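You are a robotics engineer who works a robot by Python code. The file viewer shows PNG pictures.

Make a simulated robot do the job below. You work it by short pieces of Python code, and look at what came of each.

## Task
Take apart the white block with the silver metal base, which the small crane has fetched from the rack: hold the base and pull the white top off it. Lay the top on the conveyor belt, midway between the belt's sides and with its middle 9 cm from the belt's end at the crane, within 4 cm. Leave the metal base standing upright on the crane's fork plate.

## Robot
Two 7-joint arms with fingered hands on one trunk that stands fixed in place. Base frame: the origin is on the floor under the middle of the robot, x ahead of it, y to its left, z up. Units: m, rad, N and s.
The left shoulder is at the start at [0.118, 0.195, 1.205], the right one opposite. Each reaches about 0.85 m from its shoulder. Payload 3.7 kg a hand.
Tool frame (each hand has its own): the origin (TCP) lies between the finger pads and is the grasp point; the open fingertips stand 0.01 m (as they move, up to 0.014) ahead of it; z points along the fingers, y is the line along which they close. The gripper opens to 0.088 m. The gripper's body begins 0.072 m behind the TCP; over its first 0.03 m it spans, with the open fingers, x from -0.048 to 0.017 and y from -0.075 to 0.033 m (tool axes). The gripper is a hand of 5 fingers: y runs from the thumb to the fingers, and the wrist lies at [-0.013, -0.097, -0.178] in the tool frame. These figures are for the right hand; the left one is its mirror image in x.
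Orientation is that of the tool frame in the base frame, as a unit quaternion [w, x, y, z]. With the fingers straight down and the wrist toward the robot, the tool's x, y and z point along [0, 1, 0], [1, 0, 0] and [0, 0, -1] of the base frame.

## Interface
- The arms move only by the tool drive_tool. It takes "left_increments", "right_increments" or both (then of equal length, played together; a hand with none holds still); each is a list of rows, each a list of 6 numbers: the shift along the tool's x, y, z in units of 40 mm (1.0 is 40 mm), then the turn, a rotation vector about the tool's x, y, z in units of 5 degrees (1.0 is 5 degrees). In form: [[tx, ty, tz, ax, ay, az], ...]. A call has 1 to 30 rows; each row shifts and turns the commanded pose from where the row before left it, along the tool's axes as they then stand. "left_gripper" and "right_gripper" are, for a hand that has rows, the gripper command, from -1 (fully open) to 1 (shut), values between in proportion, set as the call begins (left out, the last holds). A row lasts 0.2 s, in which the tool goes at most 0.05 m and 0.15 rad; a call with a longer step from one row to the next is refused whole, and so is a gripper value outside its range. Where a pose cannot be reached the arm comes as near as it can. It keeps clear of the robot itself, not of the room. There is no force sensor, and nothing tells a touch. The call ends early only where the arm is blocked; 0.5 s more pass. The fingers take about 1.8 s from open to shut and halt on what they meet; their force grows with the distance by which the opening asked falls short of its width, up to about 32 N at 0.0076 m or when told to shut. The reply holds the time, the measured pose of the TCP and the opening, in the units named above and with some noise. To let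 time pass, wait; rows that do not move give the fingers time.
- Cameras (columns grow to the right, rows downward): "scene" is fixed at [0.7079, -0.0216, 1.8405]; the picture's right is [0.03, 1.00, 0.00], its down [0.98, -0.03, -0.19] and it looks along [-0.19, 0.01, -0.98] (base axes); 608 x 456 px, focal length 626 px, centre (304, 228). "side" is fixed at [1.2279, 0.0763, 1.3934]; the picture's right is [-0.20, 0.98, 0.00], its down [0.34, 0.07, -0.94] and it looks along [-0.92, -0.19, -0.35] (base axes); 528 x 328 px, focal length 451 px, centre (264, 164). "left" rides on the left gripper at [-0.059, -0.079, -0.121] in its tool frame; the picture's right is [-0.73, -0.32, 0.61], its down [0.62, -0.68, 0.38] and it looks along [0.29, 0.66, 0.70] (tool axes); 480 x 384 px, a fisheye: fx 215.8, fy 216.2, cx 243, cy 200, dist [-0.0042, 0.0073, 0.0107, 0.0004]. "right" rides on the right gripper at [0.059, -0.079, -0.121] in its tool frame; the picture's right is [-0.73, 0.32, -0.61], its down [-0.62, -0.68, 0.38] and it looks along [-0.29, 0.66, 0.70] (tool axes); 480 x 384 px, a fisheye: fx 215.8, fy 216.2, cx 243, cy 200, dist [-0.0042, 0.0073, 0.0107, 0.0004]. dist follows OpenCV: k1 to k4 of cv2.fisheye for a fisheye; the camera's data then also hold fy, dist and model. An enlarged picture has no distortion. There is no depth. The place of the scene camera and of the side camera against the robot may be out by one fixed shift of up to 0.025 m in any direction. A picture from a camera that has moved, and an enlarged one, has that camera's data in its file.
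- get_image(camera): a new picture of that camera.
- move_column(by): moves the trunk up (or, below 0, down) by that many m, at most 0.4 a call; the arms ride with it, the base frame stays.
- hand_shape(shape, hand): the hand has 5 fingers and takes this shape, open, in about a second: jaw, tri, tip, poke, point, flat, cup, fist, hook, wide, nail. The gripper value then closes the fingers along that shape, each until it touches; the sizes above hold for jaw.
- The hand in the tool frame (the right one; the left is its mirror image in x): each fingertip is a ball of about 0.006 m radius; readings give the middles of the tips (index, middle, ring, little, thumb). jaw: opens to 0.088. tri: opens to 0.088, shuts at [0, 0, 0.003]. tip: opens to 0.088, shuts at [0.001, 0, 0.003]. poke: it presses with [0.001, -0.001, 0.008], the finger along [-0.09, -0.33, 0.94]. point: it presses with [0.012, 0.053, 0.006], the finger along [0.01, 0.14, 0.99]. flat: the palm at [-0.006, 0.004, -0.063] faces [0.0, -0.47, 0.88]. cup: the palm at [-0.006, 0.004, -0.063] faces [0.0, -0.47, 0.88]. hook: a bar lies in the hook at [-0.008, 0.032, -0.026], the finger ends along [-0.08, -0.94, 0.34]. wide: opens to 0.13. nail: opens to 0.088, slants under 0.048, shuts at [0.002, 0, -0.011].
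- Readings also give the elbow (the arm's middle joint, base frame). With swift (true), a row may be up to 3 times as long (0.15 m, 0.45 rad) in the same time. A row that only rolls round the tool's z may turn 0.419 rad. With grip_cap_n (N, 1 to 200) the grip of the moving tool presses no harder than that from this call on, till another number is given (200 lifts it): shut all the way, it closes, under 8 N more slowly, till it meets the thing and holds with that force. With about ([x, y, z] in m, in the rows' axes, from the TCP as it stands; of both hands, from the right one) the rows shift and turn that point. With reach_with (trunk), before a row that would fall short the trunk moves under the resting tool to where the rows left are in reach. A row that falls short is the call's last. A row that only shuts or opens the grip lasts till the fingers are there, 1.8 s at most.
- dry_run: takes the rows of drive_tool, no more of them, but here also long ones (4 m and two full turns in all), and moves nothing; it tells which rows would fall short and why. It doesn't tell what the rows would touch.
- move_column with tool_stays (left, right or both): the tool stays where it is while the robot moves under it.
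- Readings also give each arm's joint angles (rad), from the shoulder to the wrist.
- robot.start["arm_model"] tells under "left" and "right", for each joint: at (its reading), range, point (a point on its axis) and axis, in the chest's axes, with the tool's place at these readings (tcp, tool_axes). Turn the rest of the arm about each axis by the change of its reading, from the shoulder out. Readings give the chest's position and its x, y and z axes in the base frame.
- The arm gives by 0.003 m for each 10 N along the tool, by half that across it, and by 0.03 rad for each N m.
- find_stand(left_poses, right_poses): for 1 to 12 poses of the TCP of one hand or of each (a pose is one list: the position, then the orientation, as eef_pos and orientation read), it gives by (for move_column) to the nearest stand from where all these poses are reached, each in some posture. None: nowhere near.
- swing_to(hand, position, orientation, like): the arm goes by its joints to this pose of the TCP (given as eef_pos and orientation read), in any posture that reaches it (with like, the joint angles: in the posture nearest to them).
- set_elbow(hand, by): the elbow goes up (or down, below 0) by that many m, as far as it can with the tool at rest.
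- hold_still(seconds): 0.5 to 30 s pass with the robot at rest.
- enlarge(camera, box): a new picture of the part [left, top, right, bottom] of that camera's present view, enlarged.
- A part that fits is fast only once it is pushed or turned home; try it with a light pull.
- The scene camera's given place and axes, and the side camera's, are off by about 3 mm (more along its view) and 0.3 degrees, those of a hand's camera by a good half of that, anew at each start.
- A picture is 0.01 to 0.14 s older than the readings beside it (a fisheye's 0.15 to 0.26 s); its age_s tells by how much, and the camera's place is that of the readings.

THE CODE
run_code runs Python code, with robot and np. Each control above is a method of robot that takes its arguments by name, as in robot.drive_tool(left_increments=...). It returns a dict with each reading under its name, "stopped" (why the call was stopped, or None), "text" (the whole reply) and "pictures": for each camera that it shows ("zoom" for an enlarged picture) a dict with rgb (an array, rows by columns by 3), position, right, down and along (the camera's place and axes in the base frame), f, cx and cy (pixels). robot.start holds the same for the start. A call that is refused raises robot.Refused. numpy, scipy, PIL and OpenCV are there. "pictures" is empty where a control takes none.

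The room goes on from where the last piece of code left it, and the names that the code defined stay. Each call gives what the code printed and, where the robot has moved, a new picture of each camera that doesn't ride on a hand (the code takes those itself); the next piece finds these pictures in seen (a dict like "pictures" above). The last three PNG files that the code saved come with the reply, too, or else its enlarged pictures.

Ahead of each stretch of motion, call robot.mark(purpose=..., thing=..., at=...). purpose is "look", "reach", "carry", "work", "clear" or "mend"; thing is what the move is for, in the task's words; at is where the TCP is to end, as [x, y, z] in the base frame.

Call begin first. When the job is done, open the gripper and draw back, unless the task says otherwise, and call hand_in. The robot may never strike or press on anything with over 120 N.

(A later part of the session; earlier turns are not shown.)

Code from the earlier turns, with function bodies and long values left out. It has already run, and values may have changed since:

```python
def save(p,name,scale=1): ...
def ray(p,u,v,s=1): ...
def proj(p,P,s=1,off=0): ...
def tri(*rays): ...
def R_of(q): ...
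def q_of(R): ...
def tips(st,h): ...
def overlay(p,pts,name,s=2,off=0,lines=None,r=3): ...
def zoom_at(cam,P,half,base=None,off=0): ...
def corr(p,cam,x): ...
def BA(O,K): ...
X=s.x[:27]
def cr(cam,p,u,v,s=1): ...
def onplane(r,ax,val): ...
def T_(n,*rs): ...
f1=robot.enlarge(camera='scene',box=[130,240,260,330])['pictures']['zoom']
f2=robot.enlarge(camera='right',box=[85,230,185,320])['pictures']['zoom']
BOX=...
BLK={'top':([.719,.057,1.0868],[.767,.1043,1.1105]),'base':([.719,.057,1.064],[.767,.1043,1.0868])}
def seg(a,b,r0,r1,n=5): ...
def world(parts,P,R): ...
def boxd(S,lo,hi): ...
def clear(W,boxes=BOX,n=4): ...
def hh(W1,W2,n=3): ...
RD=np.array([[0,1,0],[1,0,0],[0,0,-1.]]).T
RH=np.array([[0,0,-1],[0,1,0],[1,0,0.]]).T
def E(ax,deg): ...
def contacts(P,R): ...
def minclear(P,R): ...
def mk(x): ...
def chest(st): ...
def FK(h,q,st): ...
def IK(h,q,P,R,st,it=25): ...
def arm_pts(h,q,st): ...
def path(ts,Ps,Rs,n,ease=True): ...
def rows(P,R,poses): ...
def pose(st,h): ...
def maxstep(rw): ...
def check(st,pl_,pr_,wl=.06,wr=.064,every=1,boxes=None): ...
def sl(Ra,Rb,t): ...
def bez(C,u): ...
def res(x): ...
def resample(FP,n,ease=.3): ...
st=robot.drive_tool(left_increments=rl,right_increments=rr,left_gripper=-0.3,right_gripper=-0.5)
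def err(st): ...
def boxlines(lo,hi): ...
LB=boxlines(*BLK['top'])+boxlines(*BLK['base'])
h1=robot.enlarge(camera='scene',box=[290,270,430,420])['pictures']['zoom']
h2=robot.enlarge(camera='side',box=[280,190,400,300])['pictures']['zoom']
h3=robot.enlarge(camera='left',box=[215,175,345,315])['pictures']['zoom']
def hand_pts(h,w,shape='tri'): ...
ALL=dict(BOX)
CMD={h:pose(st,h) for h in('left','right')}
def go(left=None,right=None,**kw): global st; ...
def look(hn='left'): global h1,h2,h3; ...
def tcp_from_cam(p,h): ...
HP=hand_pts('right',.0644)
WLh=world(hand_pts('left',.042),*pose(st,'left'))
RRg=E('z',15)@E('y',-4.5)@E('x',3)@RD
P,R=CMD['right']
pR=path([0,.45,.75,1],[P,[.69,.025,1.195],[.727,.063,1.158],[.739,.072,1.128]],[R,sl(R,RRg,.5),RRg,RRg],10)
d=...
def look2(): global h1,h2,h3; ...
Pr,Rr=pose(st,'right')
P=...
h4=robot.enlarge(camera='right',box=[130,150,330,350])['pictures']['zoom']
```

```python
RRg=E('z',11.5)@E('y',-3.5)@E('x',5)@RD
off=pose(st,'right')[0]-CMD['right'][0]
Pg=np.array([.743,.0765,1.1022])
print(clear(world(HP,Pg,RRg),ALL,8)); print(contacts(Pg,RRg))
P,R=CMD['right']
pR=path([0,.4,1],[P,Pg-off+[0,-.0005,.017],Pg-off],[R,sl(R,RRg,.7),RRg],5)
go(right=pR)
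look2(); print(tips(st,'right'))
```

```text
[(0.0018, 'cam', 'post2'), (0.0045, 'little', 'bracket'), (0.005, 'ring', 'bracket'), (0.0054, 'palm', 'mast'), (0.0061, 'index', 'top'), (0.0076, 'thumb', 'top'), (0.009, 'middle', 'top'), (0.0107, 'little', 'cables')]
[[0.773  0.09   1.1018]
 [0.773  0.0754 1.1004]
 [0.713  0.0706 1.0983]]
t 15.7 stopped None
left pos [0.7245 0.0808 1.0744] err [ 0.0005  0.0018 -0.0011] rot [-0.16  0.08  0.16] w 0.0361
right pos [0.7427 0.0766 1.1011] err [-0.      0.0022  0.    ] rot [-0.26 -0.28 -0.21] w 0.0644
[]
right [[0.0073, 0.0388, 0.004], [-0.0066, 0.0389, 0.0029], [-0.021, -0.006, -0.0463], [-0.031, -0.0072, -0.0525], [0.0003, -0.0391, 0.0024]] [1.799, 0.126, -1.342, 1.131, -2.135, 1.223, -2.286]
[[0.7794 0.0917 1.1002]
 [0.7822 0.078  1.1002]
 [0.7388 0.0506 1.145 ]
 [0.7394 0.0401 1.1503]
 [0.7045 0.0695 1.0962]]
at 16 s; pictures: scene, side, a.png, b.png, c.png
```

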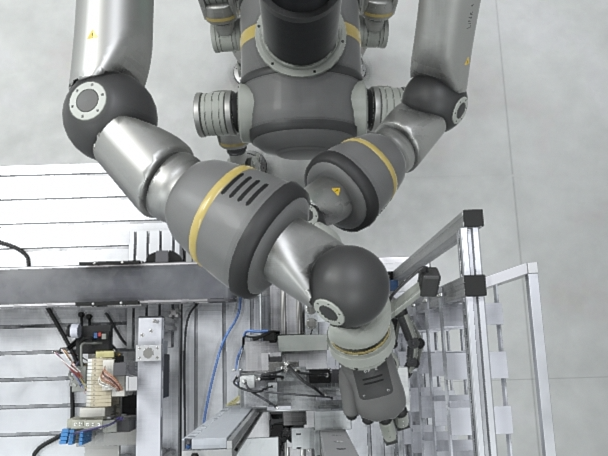

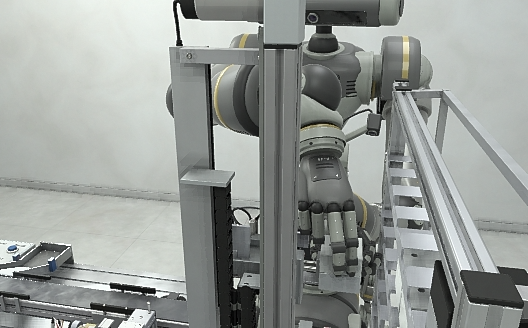

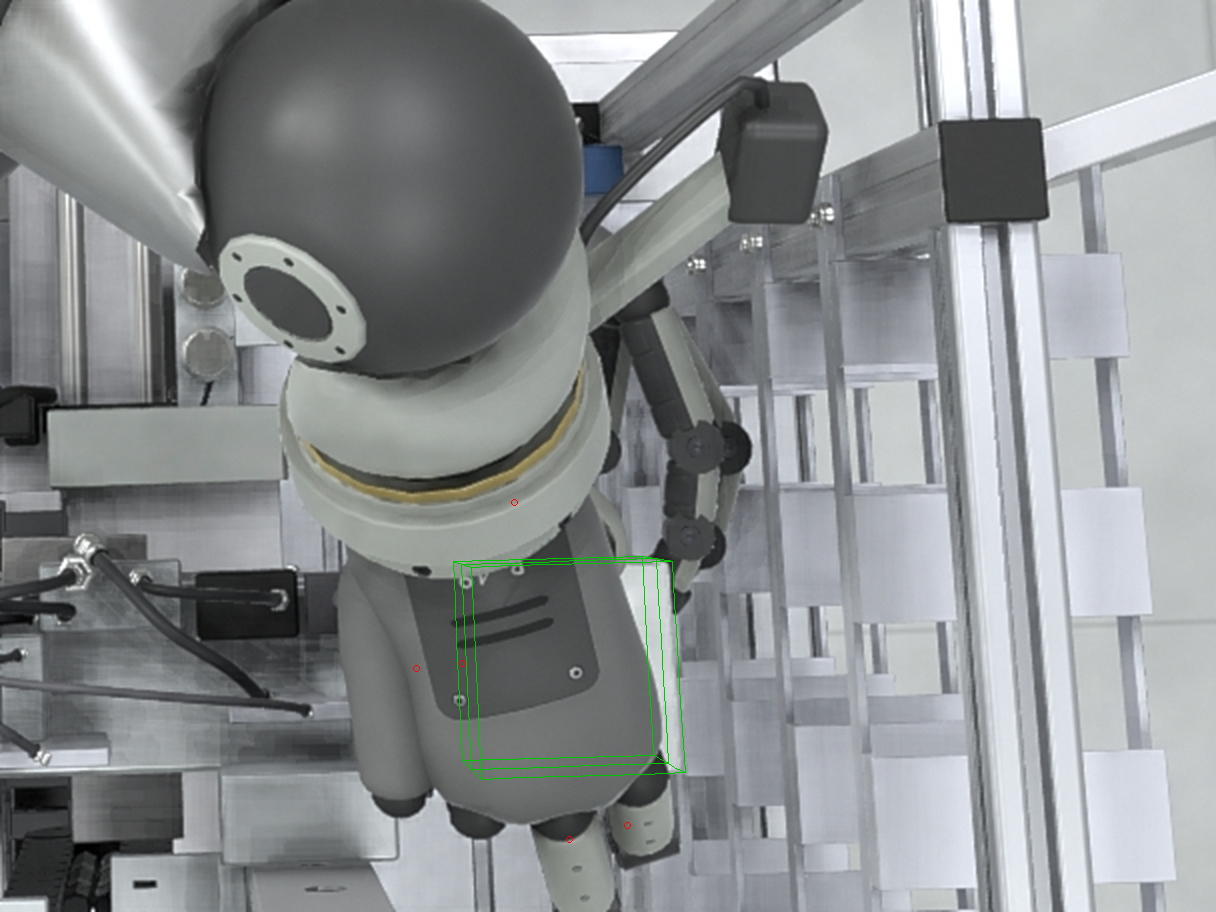

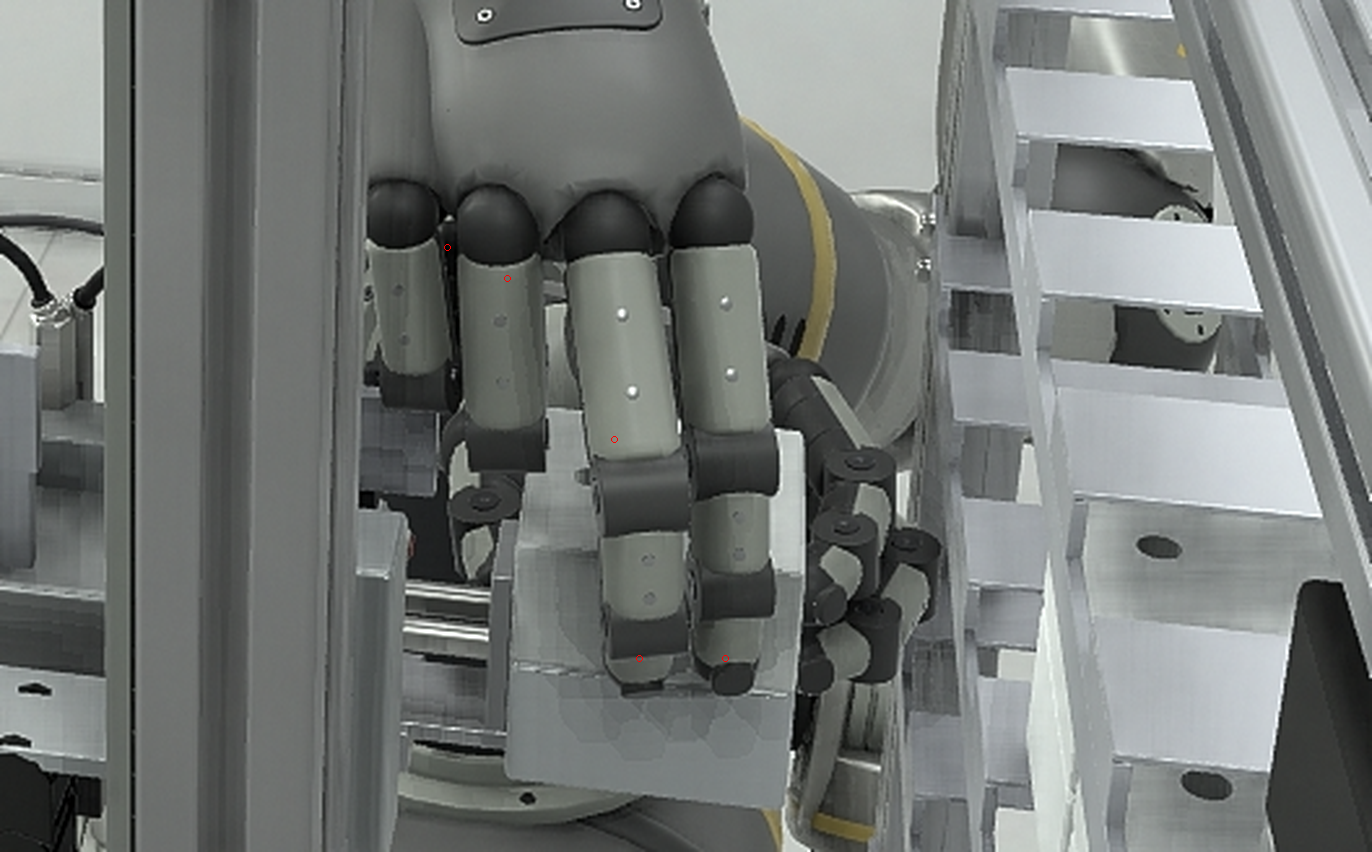

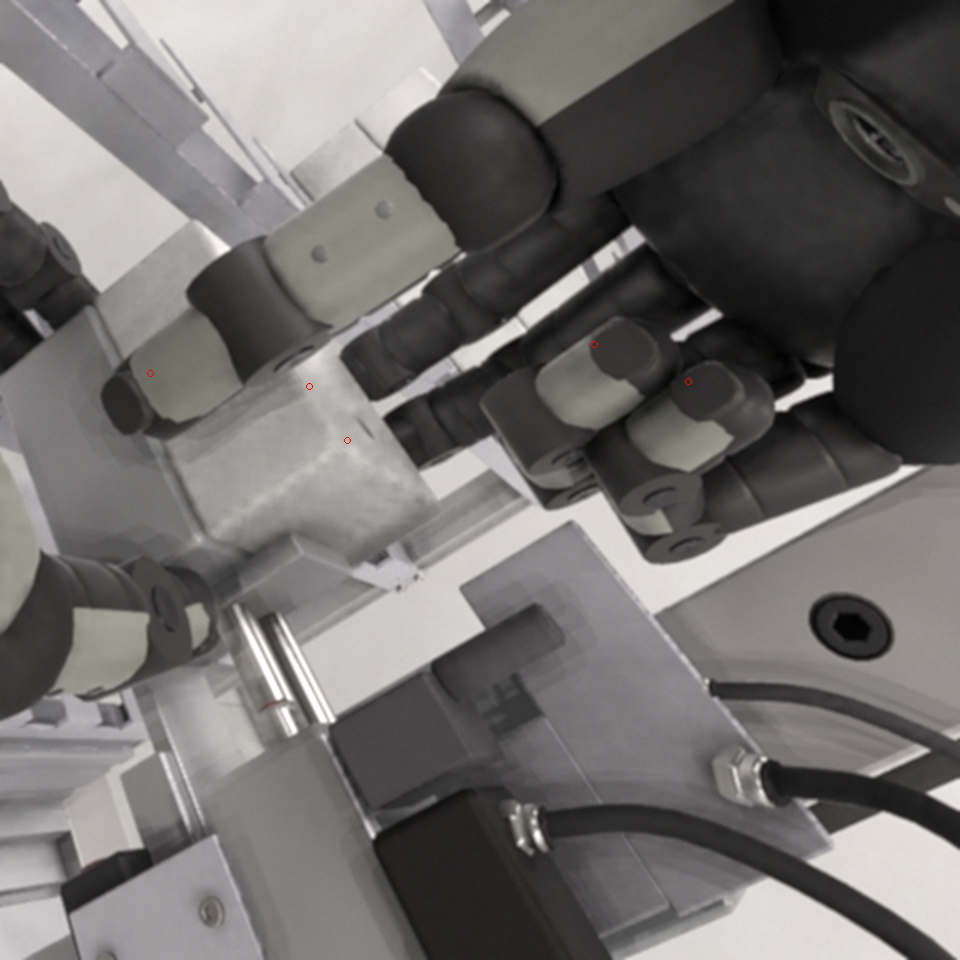

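```python
P,R=CMD['right']
go(right=[(P,R)]*4,right_gripper=1.0,grip_cap_n=24)
look2(); print(tips(st,'right')); print(tips(st,'left'))
h4=robot.enlarge(camera='right',box=[130,170,330,370])['pictures']['zoom']; overlay(h4,tips(st,'right'),'a.png',2,lines=LB)
```

```text
t 17.6 stopped None
left pos [0.7248 0.081  1.074 ] err [ 0.0008  0.002  -0.0015] rot [-0.16  0.16  0.16] w 0.0361
right pos [0.7428 0.0769 1.1009] err [ 0.0001  0.0025 -0.0002] rot [-0.26 -0.28 -0.21] w 0.0383
[]
right [[0.0072, 0.0298, 0.0031], [-0.0076, 0.0271, 0.003], [-0.0208, -0.0056, -0.0521], [-0.0301, -0.0071, -0.0561], [0.0011, -0.0276, 0.0027]] [1.799, 0.124, -1.342, 1.127, -2.135, 1.225, -2.286]
[[0.7707 0.09   1.1003]
 [0.771  0.0751 1.0991]
 [0.739  0.0507 1.1507]
 [0.7392 0.0409 1.1538]
 [0.7157 0.0728 1.0965]]
[[0.7275 0.1068 1.0796]
 [0.7277 0.107  1.0663]
 [0.6715 0.0765 1.0532]
 [0.6657 0.0769 1.0428]
 [0.7271 0.0532 1.0739]]
at 18 s; pictures: scene, side, b.png, c.png, a.png
```

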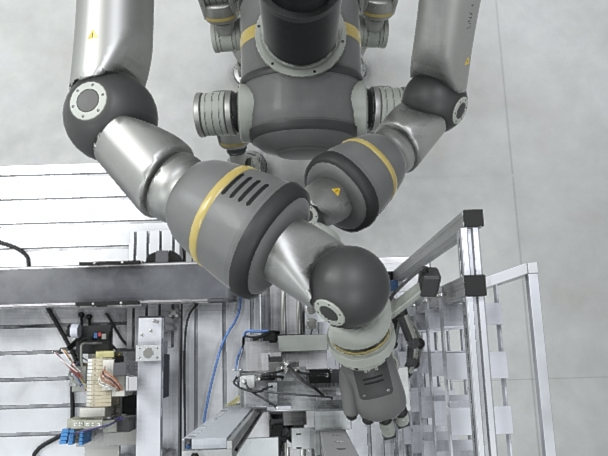

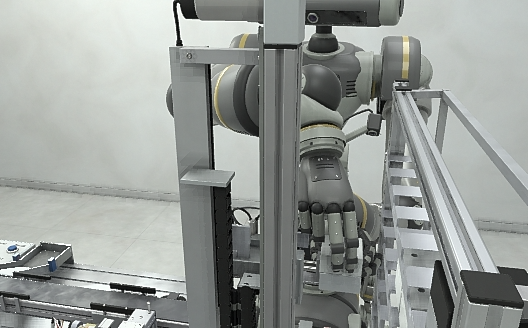

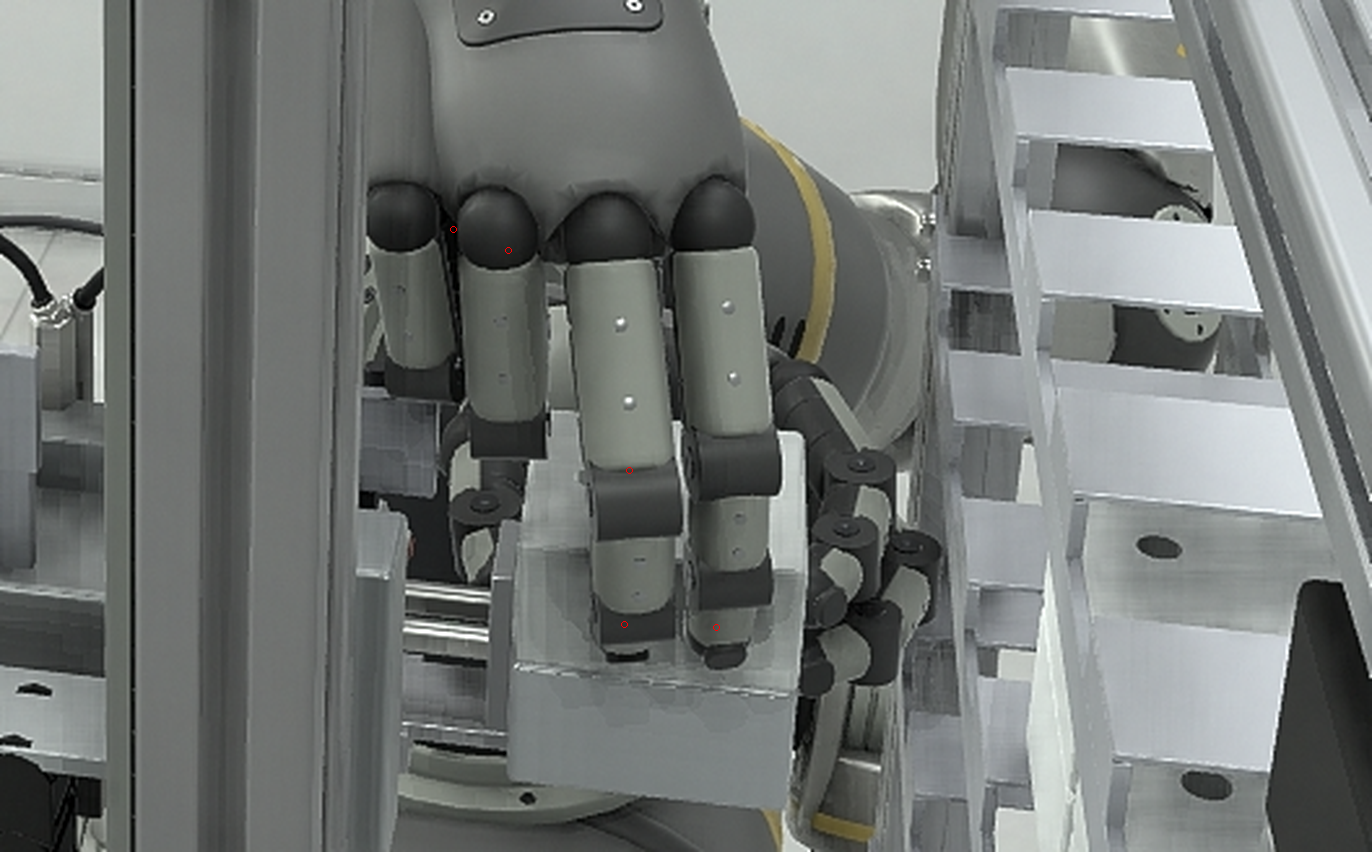

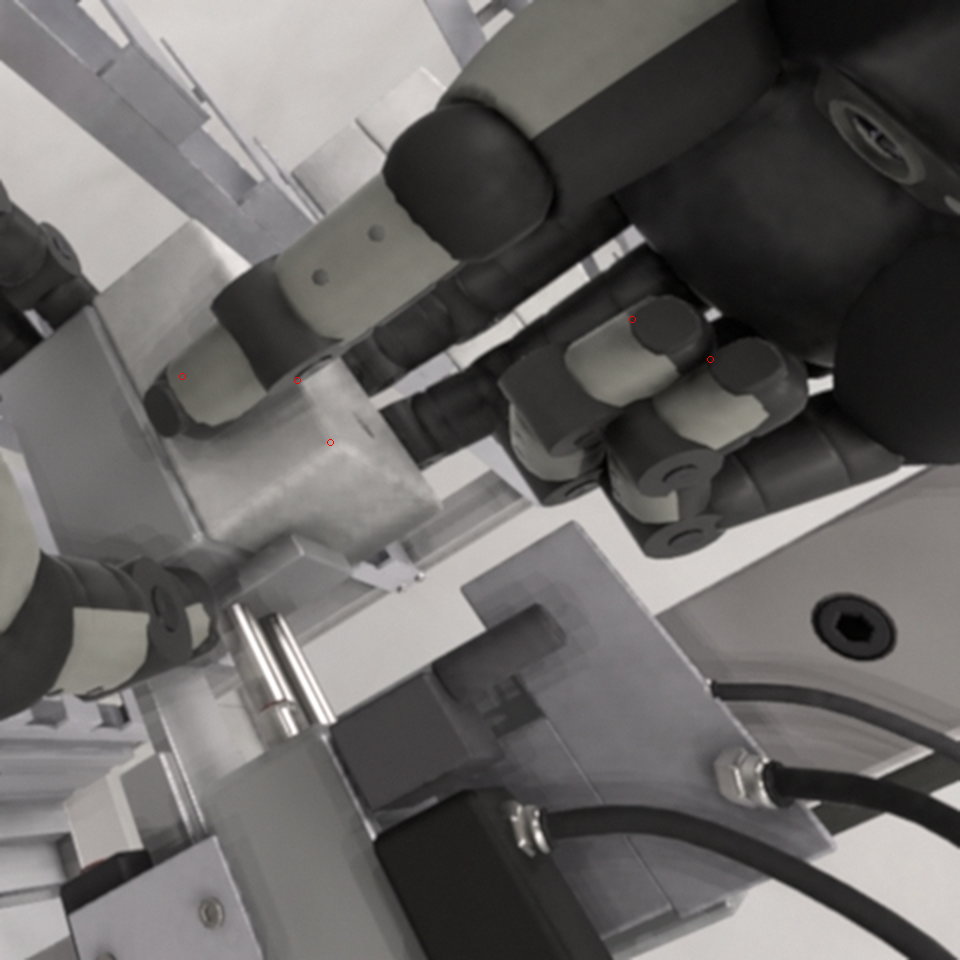

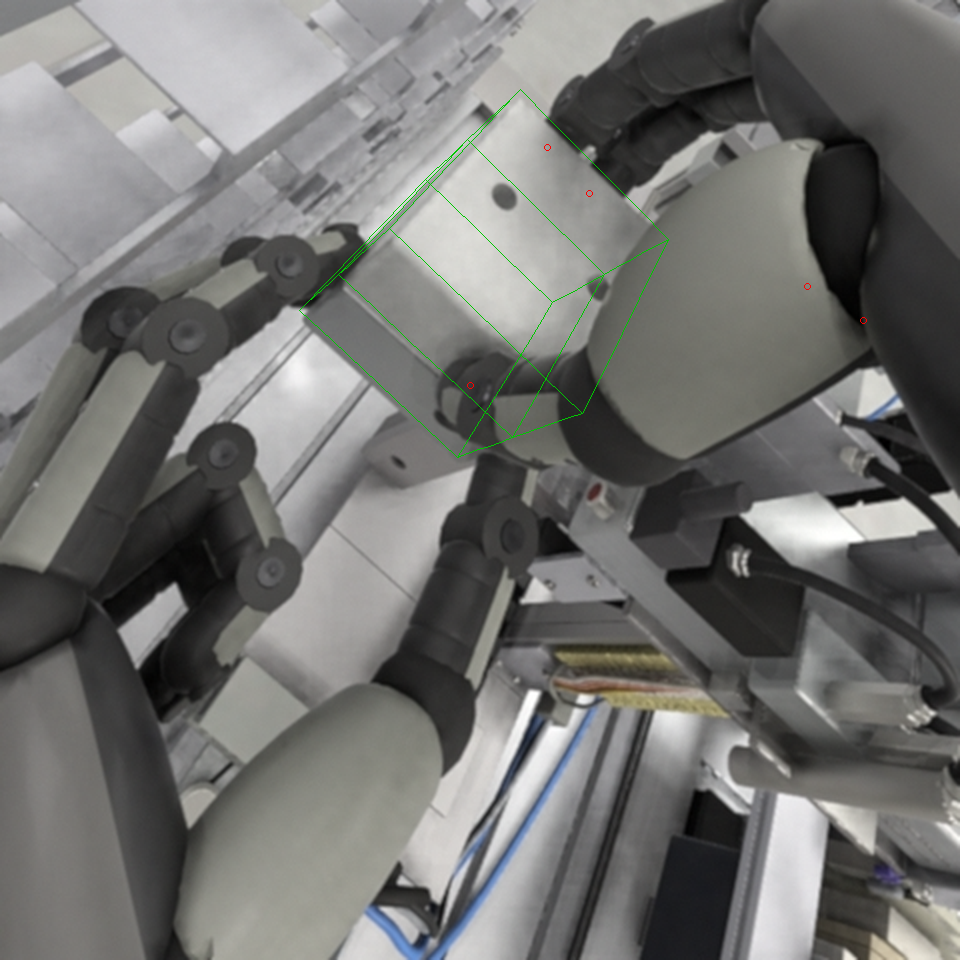

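```python
robot.mark(purpose='work',thing='white top',at=[0.743,0.0765,1.135])
Pgrasp=pose(st,'right'); P,R=CMD['right']
go(right=[(P+[0,0,.002*i],R) for i in range(1,7)])
look2(); print(tips(st,'right')); print(tips(st,'left'))
h4=robot.enlarge(camera='right',box=[130,170,330,370])['pictures']['zoom']; overlay(h4,None,'a.png',2)
```

```text
t 19.4 stopped None
left pos [0.7248 0.081  1.0739] err [ 0.0008  0.002  -0.0016] rot [-0.16  0.16  0.16] w 0.0357
right pos [0.7423 0.0762 1.113 ] err [-0.0004  0.0018 -0.0001] rot [-0.34 -0.37 -0.22] w 0.0364
[]
right [[0.0067, 0.0289, 0.0025], [-0.0076, 0.0271, 0.003], [-0.0205, -0.0043, -0.0551], [-0.031, -0.0051, -0.0595], [-0.0004, -0.0269, 0.0029]] [1.819, 0.119, -1.335, 1.115, -2.121, 1.236, -2.299]
[[0.7694 0.0886 1.113 ]
 [0.7705 0.0744 1.1112]
 [0.7395 0.0503 1.1659]
 [0.7406 0.0395 1.1694]
 [0.7162 0.0708 1.1083]]
[[0.728  0.1075 1.0808]
 [0.7277 0.107  1.0662]
 [0.6715 0.0765 1.0531]
 [0.6657 0.0769 1.0427]
 [0.7272 0.0517 1.0729]]
at 19 s; pictures: scene, side, b.png, c.png, a.png
```

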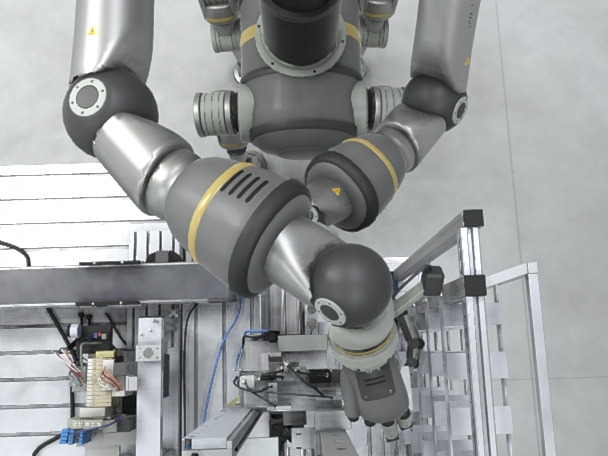

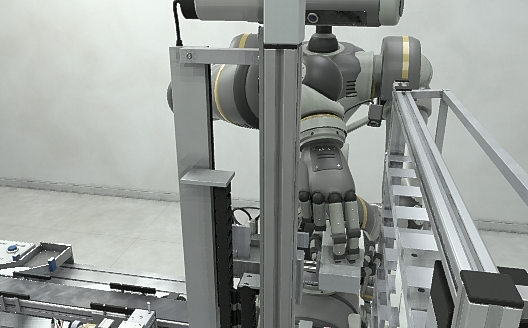

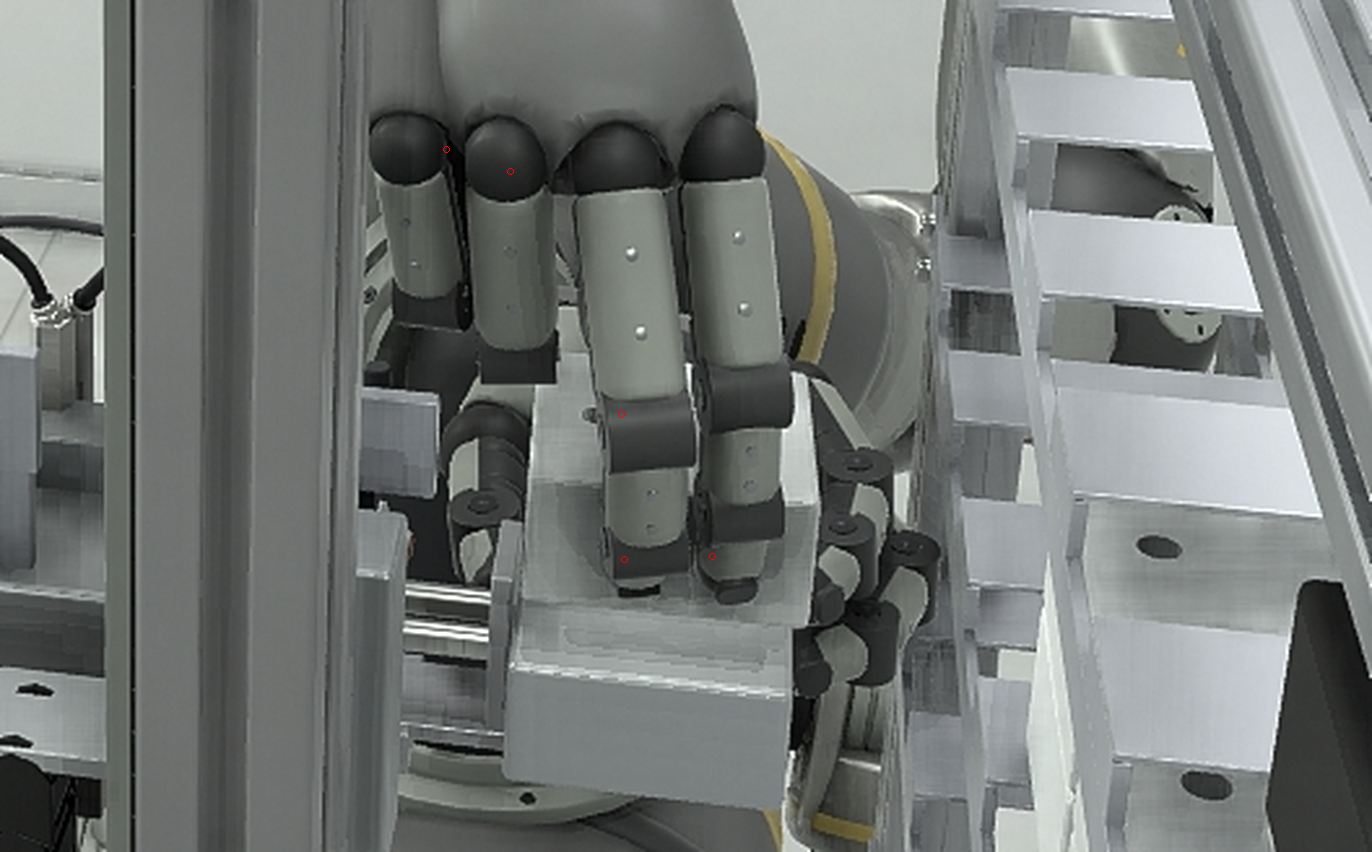

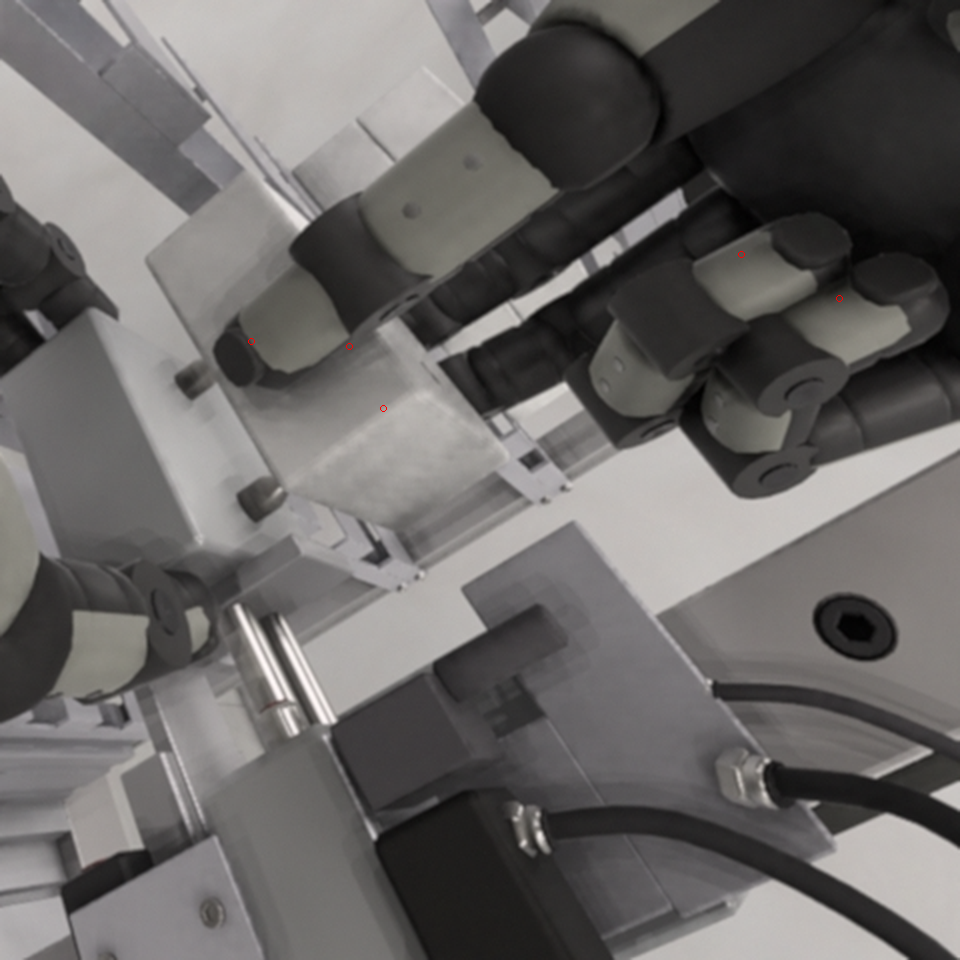

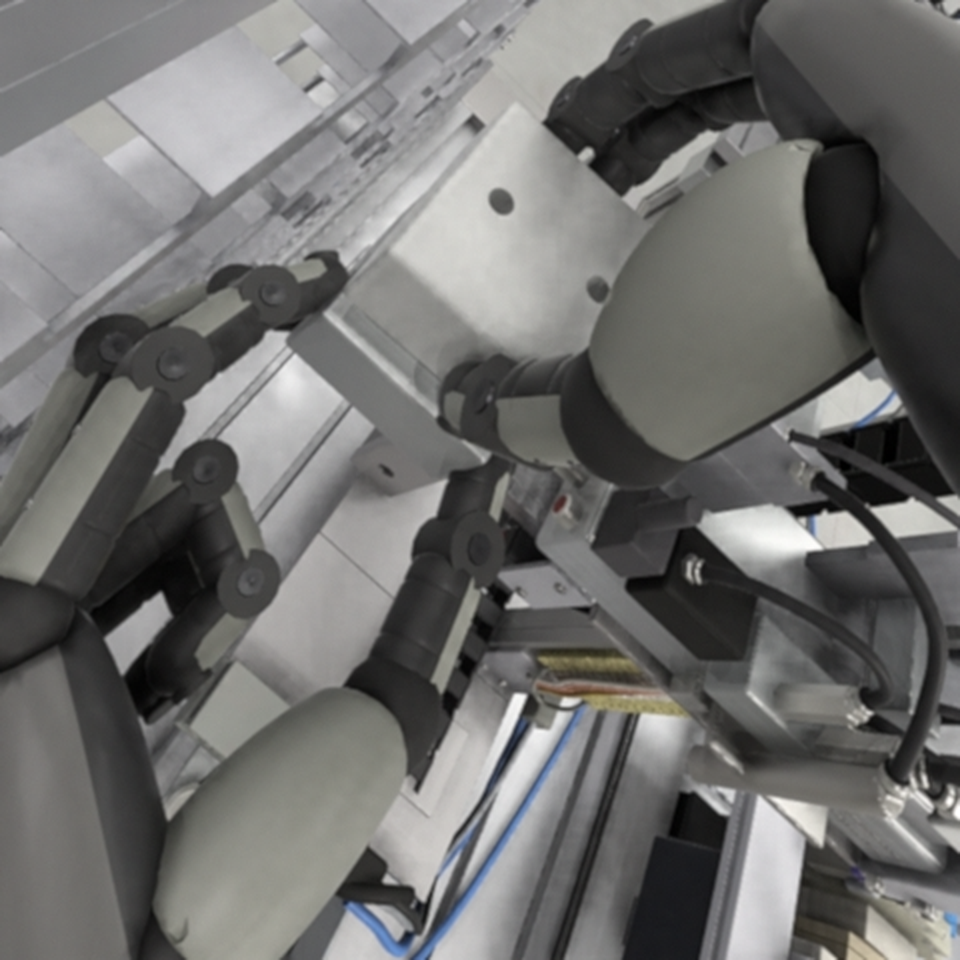

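```python
T_('xprofile',cr('scene',f1,325,574,1.6),cr('right',f2,664,284,2))
BOX['table']=([.54,-.2,0.5],[1.1,.2,0.83]); BOX['motor']=([.56,.0,.8],[.62,.14,.87])
BOX['belt']=([.55,-.9,.8],[.62,-.117,.847]); BOX['guide1']=([.55,-.35,.84],[.558,-.264,.866]); BOX['guide2']=([.612,-.35,.84],[.62,-.264,.866])
BOX['stand']=([.64,-.27,0.8],[.85,-.222,0.892]); BOX['bolt']=([.645,-.235,.88],[.653,-.226,.913])
BOX2=dict(BOX); BOX2['base']=([.719,.0565,1.064],[.767,.104,1.094])
P,R=CMD['right']; Rpl=E('z',-2)@RRg
Pab=np.array([.584,-.212,.915])
pR=path([0,.14,.3,.5,.72,1],[P,[.737,.069,1.145],[.695,.025,1.18],[.625,-.085,1.165],[.59,-.19,1.06],Pab],[R,R,R,sl(R,Rpl,.4),sl(R,Rpl,.9),Rpl],24)
PL,RL=CMD['left']
back=[(.720,.079,1.3),(.713,.0783,4),(.705,.0745,6),(.696,.0685,6),(.684,.062,5),(.668,.056,4),(.65,.052,4),(.63,.050,5),(.612,.049,6),(.60,.049,7),(.595,.049,7)]
pL=[(PL,RL)]*5+[(np.array([x,y,PL[2]+(0.012*(.668-x)/.073 if x<.668 else 0)]),E('z',yw)@RH) for x,y,yw in back]; pL+= [pL[-1]]*(24-len(pL))
toploc=np.array([[x,y,z,.002] for x in(.719,.743,.767) for y in(.057,.081,.107) for z in(1.0868,1.1105)]); toploc[:,:3]=(toploc[:,:3]-Pgrasp[0])@Pgrasp[1]
for i,((a_,ra),(b_,rb)) in enumerate(zip(pL,pR)):
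    WL=world(hand_pts('left',.057),a_+[0,.0015,0],ra); WR=world({**hand_pts('right',.042),'TOP':toploc},b_+[0,.002,0],rb)
    print(i,a_,clear(WL,BOX2,1),b_,clear(WR,BOX2,1),clear({'TOP':WR['TOP']},BOX2,1),hh(WL,WR,1))
q=check(st,pL,pR,wl=.057,wr=.042,every=4)
print(maxstep(rows(*CMD['right'],pR)))
print(robot.dry_run(left_increments=rows(*CMD['left'],pL+[pL[-1]]),right_increments=rows(*CMD['right'],pR+[(Pab-[0,0,.056],Rpl)]))['text'])
```

```text
xprofile [ 0.6322 -0.222   0.8165] 0.0004
0 [0.724  0.079  1.0755] [(0.0014, 'thumb', 'rods')] [0.7425 0.0742 1.1185] [(0.002, 'cam', 'post2')] [(0.0082, 'TOP', 'base')] [(0.0162, 'index', 'TOP')]
1 [0.724  0.079  1.0755] [(0.0014, 'thumb', 'rods')] [0.7418 0.0735 1.125 ] [(0.0027, 'cam', 'post2')] [(0.0145, 'TOP', 'bracket')] [(0.0224, 'index', 'TOP')]
2 [0.724  0.079  1.0755] [(0.0014, 'thumb', 'rods')] [0.7404 0.0722 1.1324] [(0.004, 'cam', 'topbar')] [(0.0139, 'TOP', 'bracket')] [(0.0298, 'index', 'TOP')]
3 [0.724  0.079  1.0755] [(0.0014, 'thumb', 'rods')] [0.7383 0.0703 1.1406] [(0.006, 'cam', 'topbar')] [(0.0134, 'TOP', 'bracket')] [(0.0383, 'index', 'TOP')]
4 [0.724  0.079  1.0755] [(0.0014, 'thumb', 'rods')] [0.7348 0.0668 1.15  ] [(0.0094, 'cam', 'topbar')] [(0.0126, 'TOP', 'bracket')] [(0.0481, 'index', 'TOP')]
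5 [0.72   0.079  1.0755] [(0.0042, 'thumb', 'sensor')] [0.7254 0.0578 1.1622] [(0.0153, 'middle', 'mast')] [(0.0194, 'TOP', 'bracket')] [(0.0624, 'index', 'TOP')]
6 [0.713  0.0783 1.0755] [(0.0052, 'thumb', 'sensor')] [0.7115 0.0435 1.174 ] [(0.0174, 'middle', 'mast')] [(0.0182, 'TOP', 'cables')] [(0.0723, 'thumb', 'TOP')]
7 [0.705  0.0745 1.0755] [(0.0043, 'middle', 'post2')] [0.6961 0.0263 1.18  ] [(0.0217, 'TOP', 'cables')] [(0.0217, 'TOP', 'cables')] [(0.0749, 'thumb', 'TOP')]
8 [0.696  0.0685 1.0755] [(0.005, 'middle', 'post2')] [0.6794 0.0047 1.179 ] [(0.021, 'TOP', 'cables')] [(0.021, 'TOP', 'cables')] [(0.0677, 'cam', 'thumb')]
9 [0.684  0.062  1.0755] [(0.0107, 'middle', 'post2')] [ 0.6595 -0.0241  1.176 ] [(0.0286, 'TOP', 'cables')] [(0.0286, 'TOP', 'cables')] [(0.0553, 'cam', 'thumb')]
10 [0.668  0.056  1.0755] [(0.0163, 'middle', 'post2')] [ 0.64   -0.0556  1.1712] [(0.0396, 'middle', 'cables')] [(0.0433, 'TOP', 'cables')] [(0.0531, 'cam', 'thumb')]
11 [0.65   0.052  1.0785] [(0.0233, 'middle', 'post2')] [ 0.625 -0.085  1.165] [(0.0455, 'middle', 'cables')] [(0.0562, 'TOP', 'cables')] [(0.0584, 'cam', 'TOP')]
12 [0.63   0.05   1.0817] [(0.0257, 'middle', 'post1')] [ 0.6137 -0.114   1.1509] [(0.0501, 'middle', 'cables')] [(0.0667, 'TOP', 'cables')] [(0.0709, 'cam', 'TOP')]
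13 [0.612  0.049  1.0847] [(0.0273, 'middle', 'post1')] [ 0.6037 -0.1442  1.1262] [(0.0653, 'middle', 'cables')] [(0.0775, 'TOP', 'cables')] [(0.0856, 'cam', 'cam')]
14 [0.6    0.049  1.0867] [(0.0293, 'middle', 'post1')] [ 0.5957 -0.17    1.0968] [(0.0866, 'index', 'cables')] [(0.0925, 'TOP', 'cables')] [(0.0737, 'cam', 'cam')]
15 [0.595  0.049  1.0875] [(0.03, 'middle', 'post1')] [ 0.5908 -0.187   1.0684] [(0.1013, 'index', 'cables')] [(0.1047, 'TOP', 'cables')] [(0.0698, 'cam', 'cam')]
16 [0.595  0.049  1.0875] [(0.03, 'middle', 'post1')] [ 0.5888 -0.1942  1.0444] [(0.1077, 'index', 'cables')] [(0.1105, 'TOP', 'cables')] [(0.0676, 'cam', 'cam')]
17 [0.595  0.049  1.0875] [(0.03, 'middle', 'post1')] [ 0.5873 -0.1997  1.0214] [(0.0984, 'TOP', 'bolt')] [(0.0984, 'TOP', 'bolt')] [(0.0605, 'wrist', 'cam')]
18 [0.595  0.049  1.0875] [(0.03, 'middle', 'post1')] [ 0.5861 -0.2041  0.9995] [(0.0785, 'TOP', 'bolt')] [(0.0785, 'TOP', 'bolt')] [(0.0516, 'wrist', 'cam')]
19 [0.595  0.049  1.0875] [(0.03, 'middle', 'post1')] [ 0.5852 -0.2074  0.9789] [(0.061, 'TOP', 'bolt')] [(0.061, 'TOP', 'bolt')] [(0.0459, 'wrist', 'cam')]
20 [0.595  0.049  1.0875] [(0.03, 'middle', 'post1')] [ 0.5846 -0.2097  0.9598] [(0.0472, 'TOP', 'bolt')] [(0.0472, 'TOP', 'bolt')] [(0.0431, 'wrist', 'cam')]
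21 [0.595  0.049  1.0875] [(0.03, 'middle', 'post1')] [ 0.5842 -0.2111  0.9426] [(0.0383, 'TOP', 'bolt')] [(0.0383, 'TOP', 'bolt')] [(0.0428, 'wrist', 'cam')]
22 [0.595  0.049  1.0875] [(0.03, 'middle', 'post1')] [ 0.584  -0.2118  0.9276] [(0.0275, 'middle', 'bolt')] [(0.0355, 'TOP', 'bolt')] [(0.0441, 'wrist', 'cam')]
23 [0.595  0.049  1.0875] [(0.03, 'middle', 'post1')] [ 0.584 -0.212  0.915] [(0.0202, 'middle', 'bolt')] [(0.0316, 'TOP', 'stand')] [(0.0464, 'wrist', 'cam')]
0  l [0.724 0.079 1.076] e0.000 el[0.34 0.19 0.96] q6 -1.50 (0.0014, 'thumb', 'rods') (0.0704, 'fore', 'post1') r [0.743 0.074 1.119] e0.000 el[ 0.45 -0.21  1.22] q6 1.25 (0.004, 'cam', 'post2') (0.0518, 'fore', 'post2') (0.0336, 'thumb', 'thumb')
4  l [0.724 0.079 1.076] e0.000 el[0.34 0.19 0.96] q6 -1.50 (0.0014, 'thumb', 'rods') (0.0704, 'fore', 'post1') r [0.735 0.067 1.15 ] e0.000 el[ 0.45 -0.22  1.24] q6 1.30 (0.0114, 'cam', 'topbar') (0.0647, 'fore', 'post2') (0.0587, 'thumb', 'thumb')
8  l [0.696 0.068 1.076] e0.000 el[0.34 0.17 0.95] q6 -1.64 (0.0065, 'middle', 'post2') (0.0973, 'fore', 'post1') r [0.679 0.005 1.179] e0.000 el[ 0.44 -0.3   1.24] q6 1.43 (0.0291, 'middle', 'cables') (0.1242, 'fore', 'duct') (0.0675, 'cam', 'thumb')
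12  l [0.63  0.05  1.082] e0.000 el[0.31 0.17 0.93] q6 -1.75 (0.0272, 'middle', 'post1') (0.1457, 'fore', 'post1') r [ 0.614 -0.114  1.151] e0.000 el[ 0.37 -0.41  1.21] q6 1.43 (0.0506, 'middle', 'cables') (0.1952, 'fore', 'duct') (0.0773, 'cam', 'thumb')
16  l [0.595 0.049 1.088] e0.000 el[0.3  0.17 0.93] q6 -1.83 (0.0314, 'middle', 'post1') (0.1677, 'fore', 'post1') r [ 0.589 -0.194  1.044] e0.000 el[ 0.3  -0.48  1.17] q6 1.18 (0.1091, 'index', 'cables') (0.2181, 'fore', 'cables') (0.0681, 'cam', 'cam')
20  l [0.595 0.049 1.088] e0.000 el[0.3  0.17 0.93] q6 -1.83 (0.0314, 'middle', 'post1') (0.1677, 'fore', 'post1') r [ 0.585 -0.21   0.96 ] e0.000 el[ 0.28 -0.48  1.14] q6 1.00 (0.0511, 'middle', 'bolt') (0.2191, 'fore', 'bolt') (0.0435, 'wrist', 'cam')
23  l [0.595 0.049 1.088] e0.000 el[0.3  0.17 0.93] q6 -1.83 (0.0314, 'middle', 'post1') (0.1677, 'fore', 'post1') r [ 0.584 -0.212  0.915] e0.000 el[ 0.27 -0.48  1.13] q6 0.92 (0.0192, 'middle', 'bolt') (0.1771, 'fore', 'guide1') (0.0468, 'wrist', 'cam')
(np.float64(0.040288867275858176), np.float64(0.005036773035927044))
every row is in reach
left fingertips at the last pose, as now bent (base frame): [[0.594, 0.076, 1.094], [0.594, 0.076, 1.079], [0.541, 0.04, 1.066], [0.536, 0.039, 1.056], [0.6, 0.022, 1.086]]
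right fingertips at the last pose, as now bent (base frame): [[0.611, -0.197, 0.859], [0.612, -0.213, 0.858], [0.581, -0.236, 0.913], [0.582, -0.246, 0.916], [0.558, -0.214, 0.855]]
at 19 s; pictures: scene, side
```

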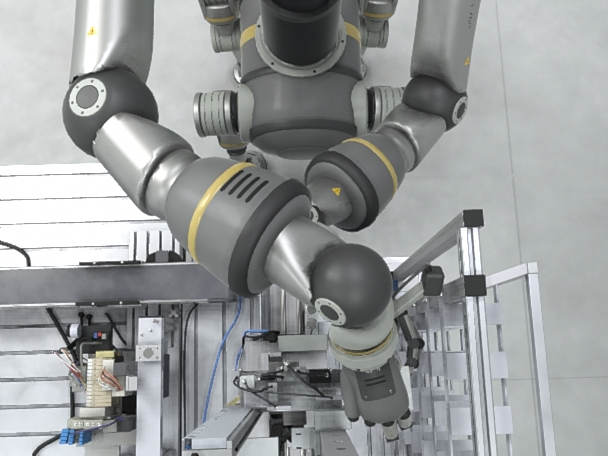

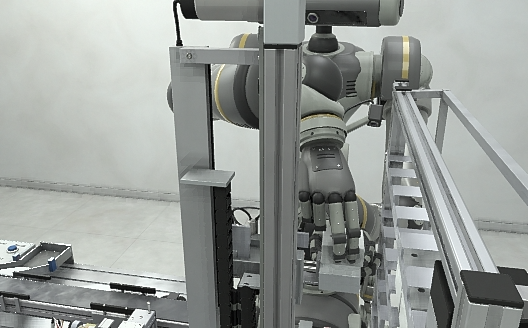

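```python
Pab=np.array([.584,-.212,.895])
pR=path([0,.14,.3,.5,.72,1],[P,[.737,.069,1.148],[.695,.025,1.187],[.625,-.087,1.168],[.59,-.192,1.055],Pab],[R,R,R,sl(R,Rpl,.4),sl(R,Rpl,.9),Rpl],24)
back=[(.720,.079,1.3),(.713,.0783,4),(.705,.0745,6),(.696,.0685,6),(.684,.062,5),(.668,.056,4),(.65,.053,3),(.63,.052,2),(.612,.052,1.3),(.60,.052,1),(.595,.052,1)]
pL=[(PL,RL)]*5+[(np.array([x,y,PL[2]+(0.012*(.668-x)/.073 if x<.668 else 0)]),E('z',yw)@RH) for x,y,yw in back]; pL+= [pL[-1]]*(24-len(pL))
robot.mark(purpose='carry',thing='white top',at=[0.585,-0.21,0.86])
go(left=pL,right=pR,left_gripper=-0.3)
print(st['chest position'])
k1=robot.enlarge(camera='side',box=[285,215,405,300])['pictures']['zoom']; overlay(corr(k1,'side',X),None,'a.png',2,lines=boxlines(*BLK['base']))
k2=robot.enlarge(camera='side',box=[110,235,210,328])['pictures']['zoom']; overlay(corr(k2,'side',X),tips(st,'right'),'b.png',2.4)
k3=robot.get_image(camera='right')['pictures']['right']; save(k3,'c.png',2.2)
```

```text
t 24.7 stopped None
left pos [0.5932 0.0529 1.0876] err [-0.0018  0.0009  0.0001] rot [-0.08  0.32  0.22] w 0.0585
right pos [ 0.5836 -0.2072  0.8965] err [-0.0004  0.0048  0.0015] rot [0.06 0.14 0.35] w 0.0363
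[]
left [[-0.0069, 0.0352, 0.0041], [0.0083, 0.0338, 0.0032], [0.0205, -0.006, -0.0473], [0.0313, -0.006, -0.0521], [0.0, -0.036, 0.0038]] [0.724, 0.049, -0.897, 1.96, -1.194, -1.761, 2.515]
right [[0.0071, 0.0286, 0.0028], [-0.0068, 0.0271, 0.0028], [-0.0205, -0.0043, -0.0551], [-0.031, -0.0051, -0.0595], [0.0017, -0.0263, 0.0028]] [1.265, 1.091, -1.358, 2.007, -2.424, 0.895, -2.154]
[0.0997, -0.0008, 1.2098]
at 25 s; pictures: scene, side, a.png, b.png, c.png
```

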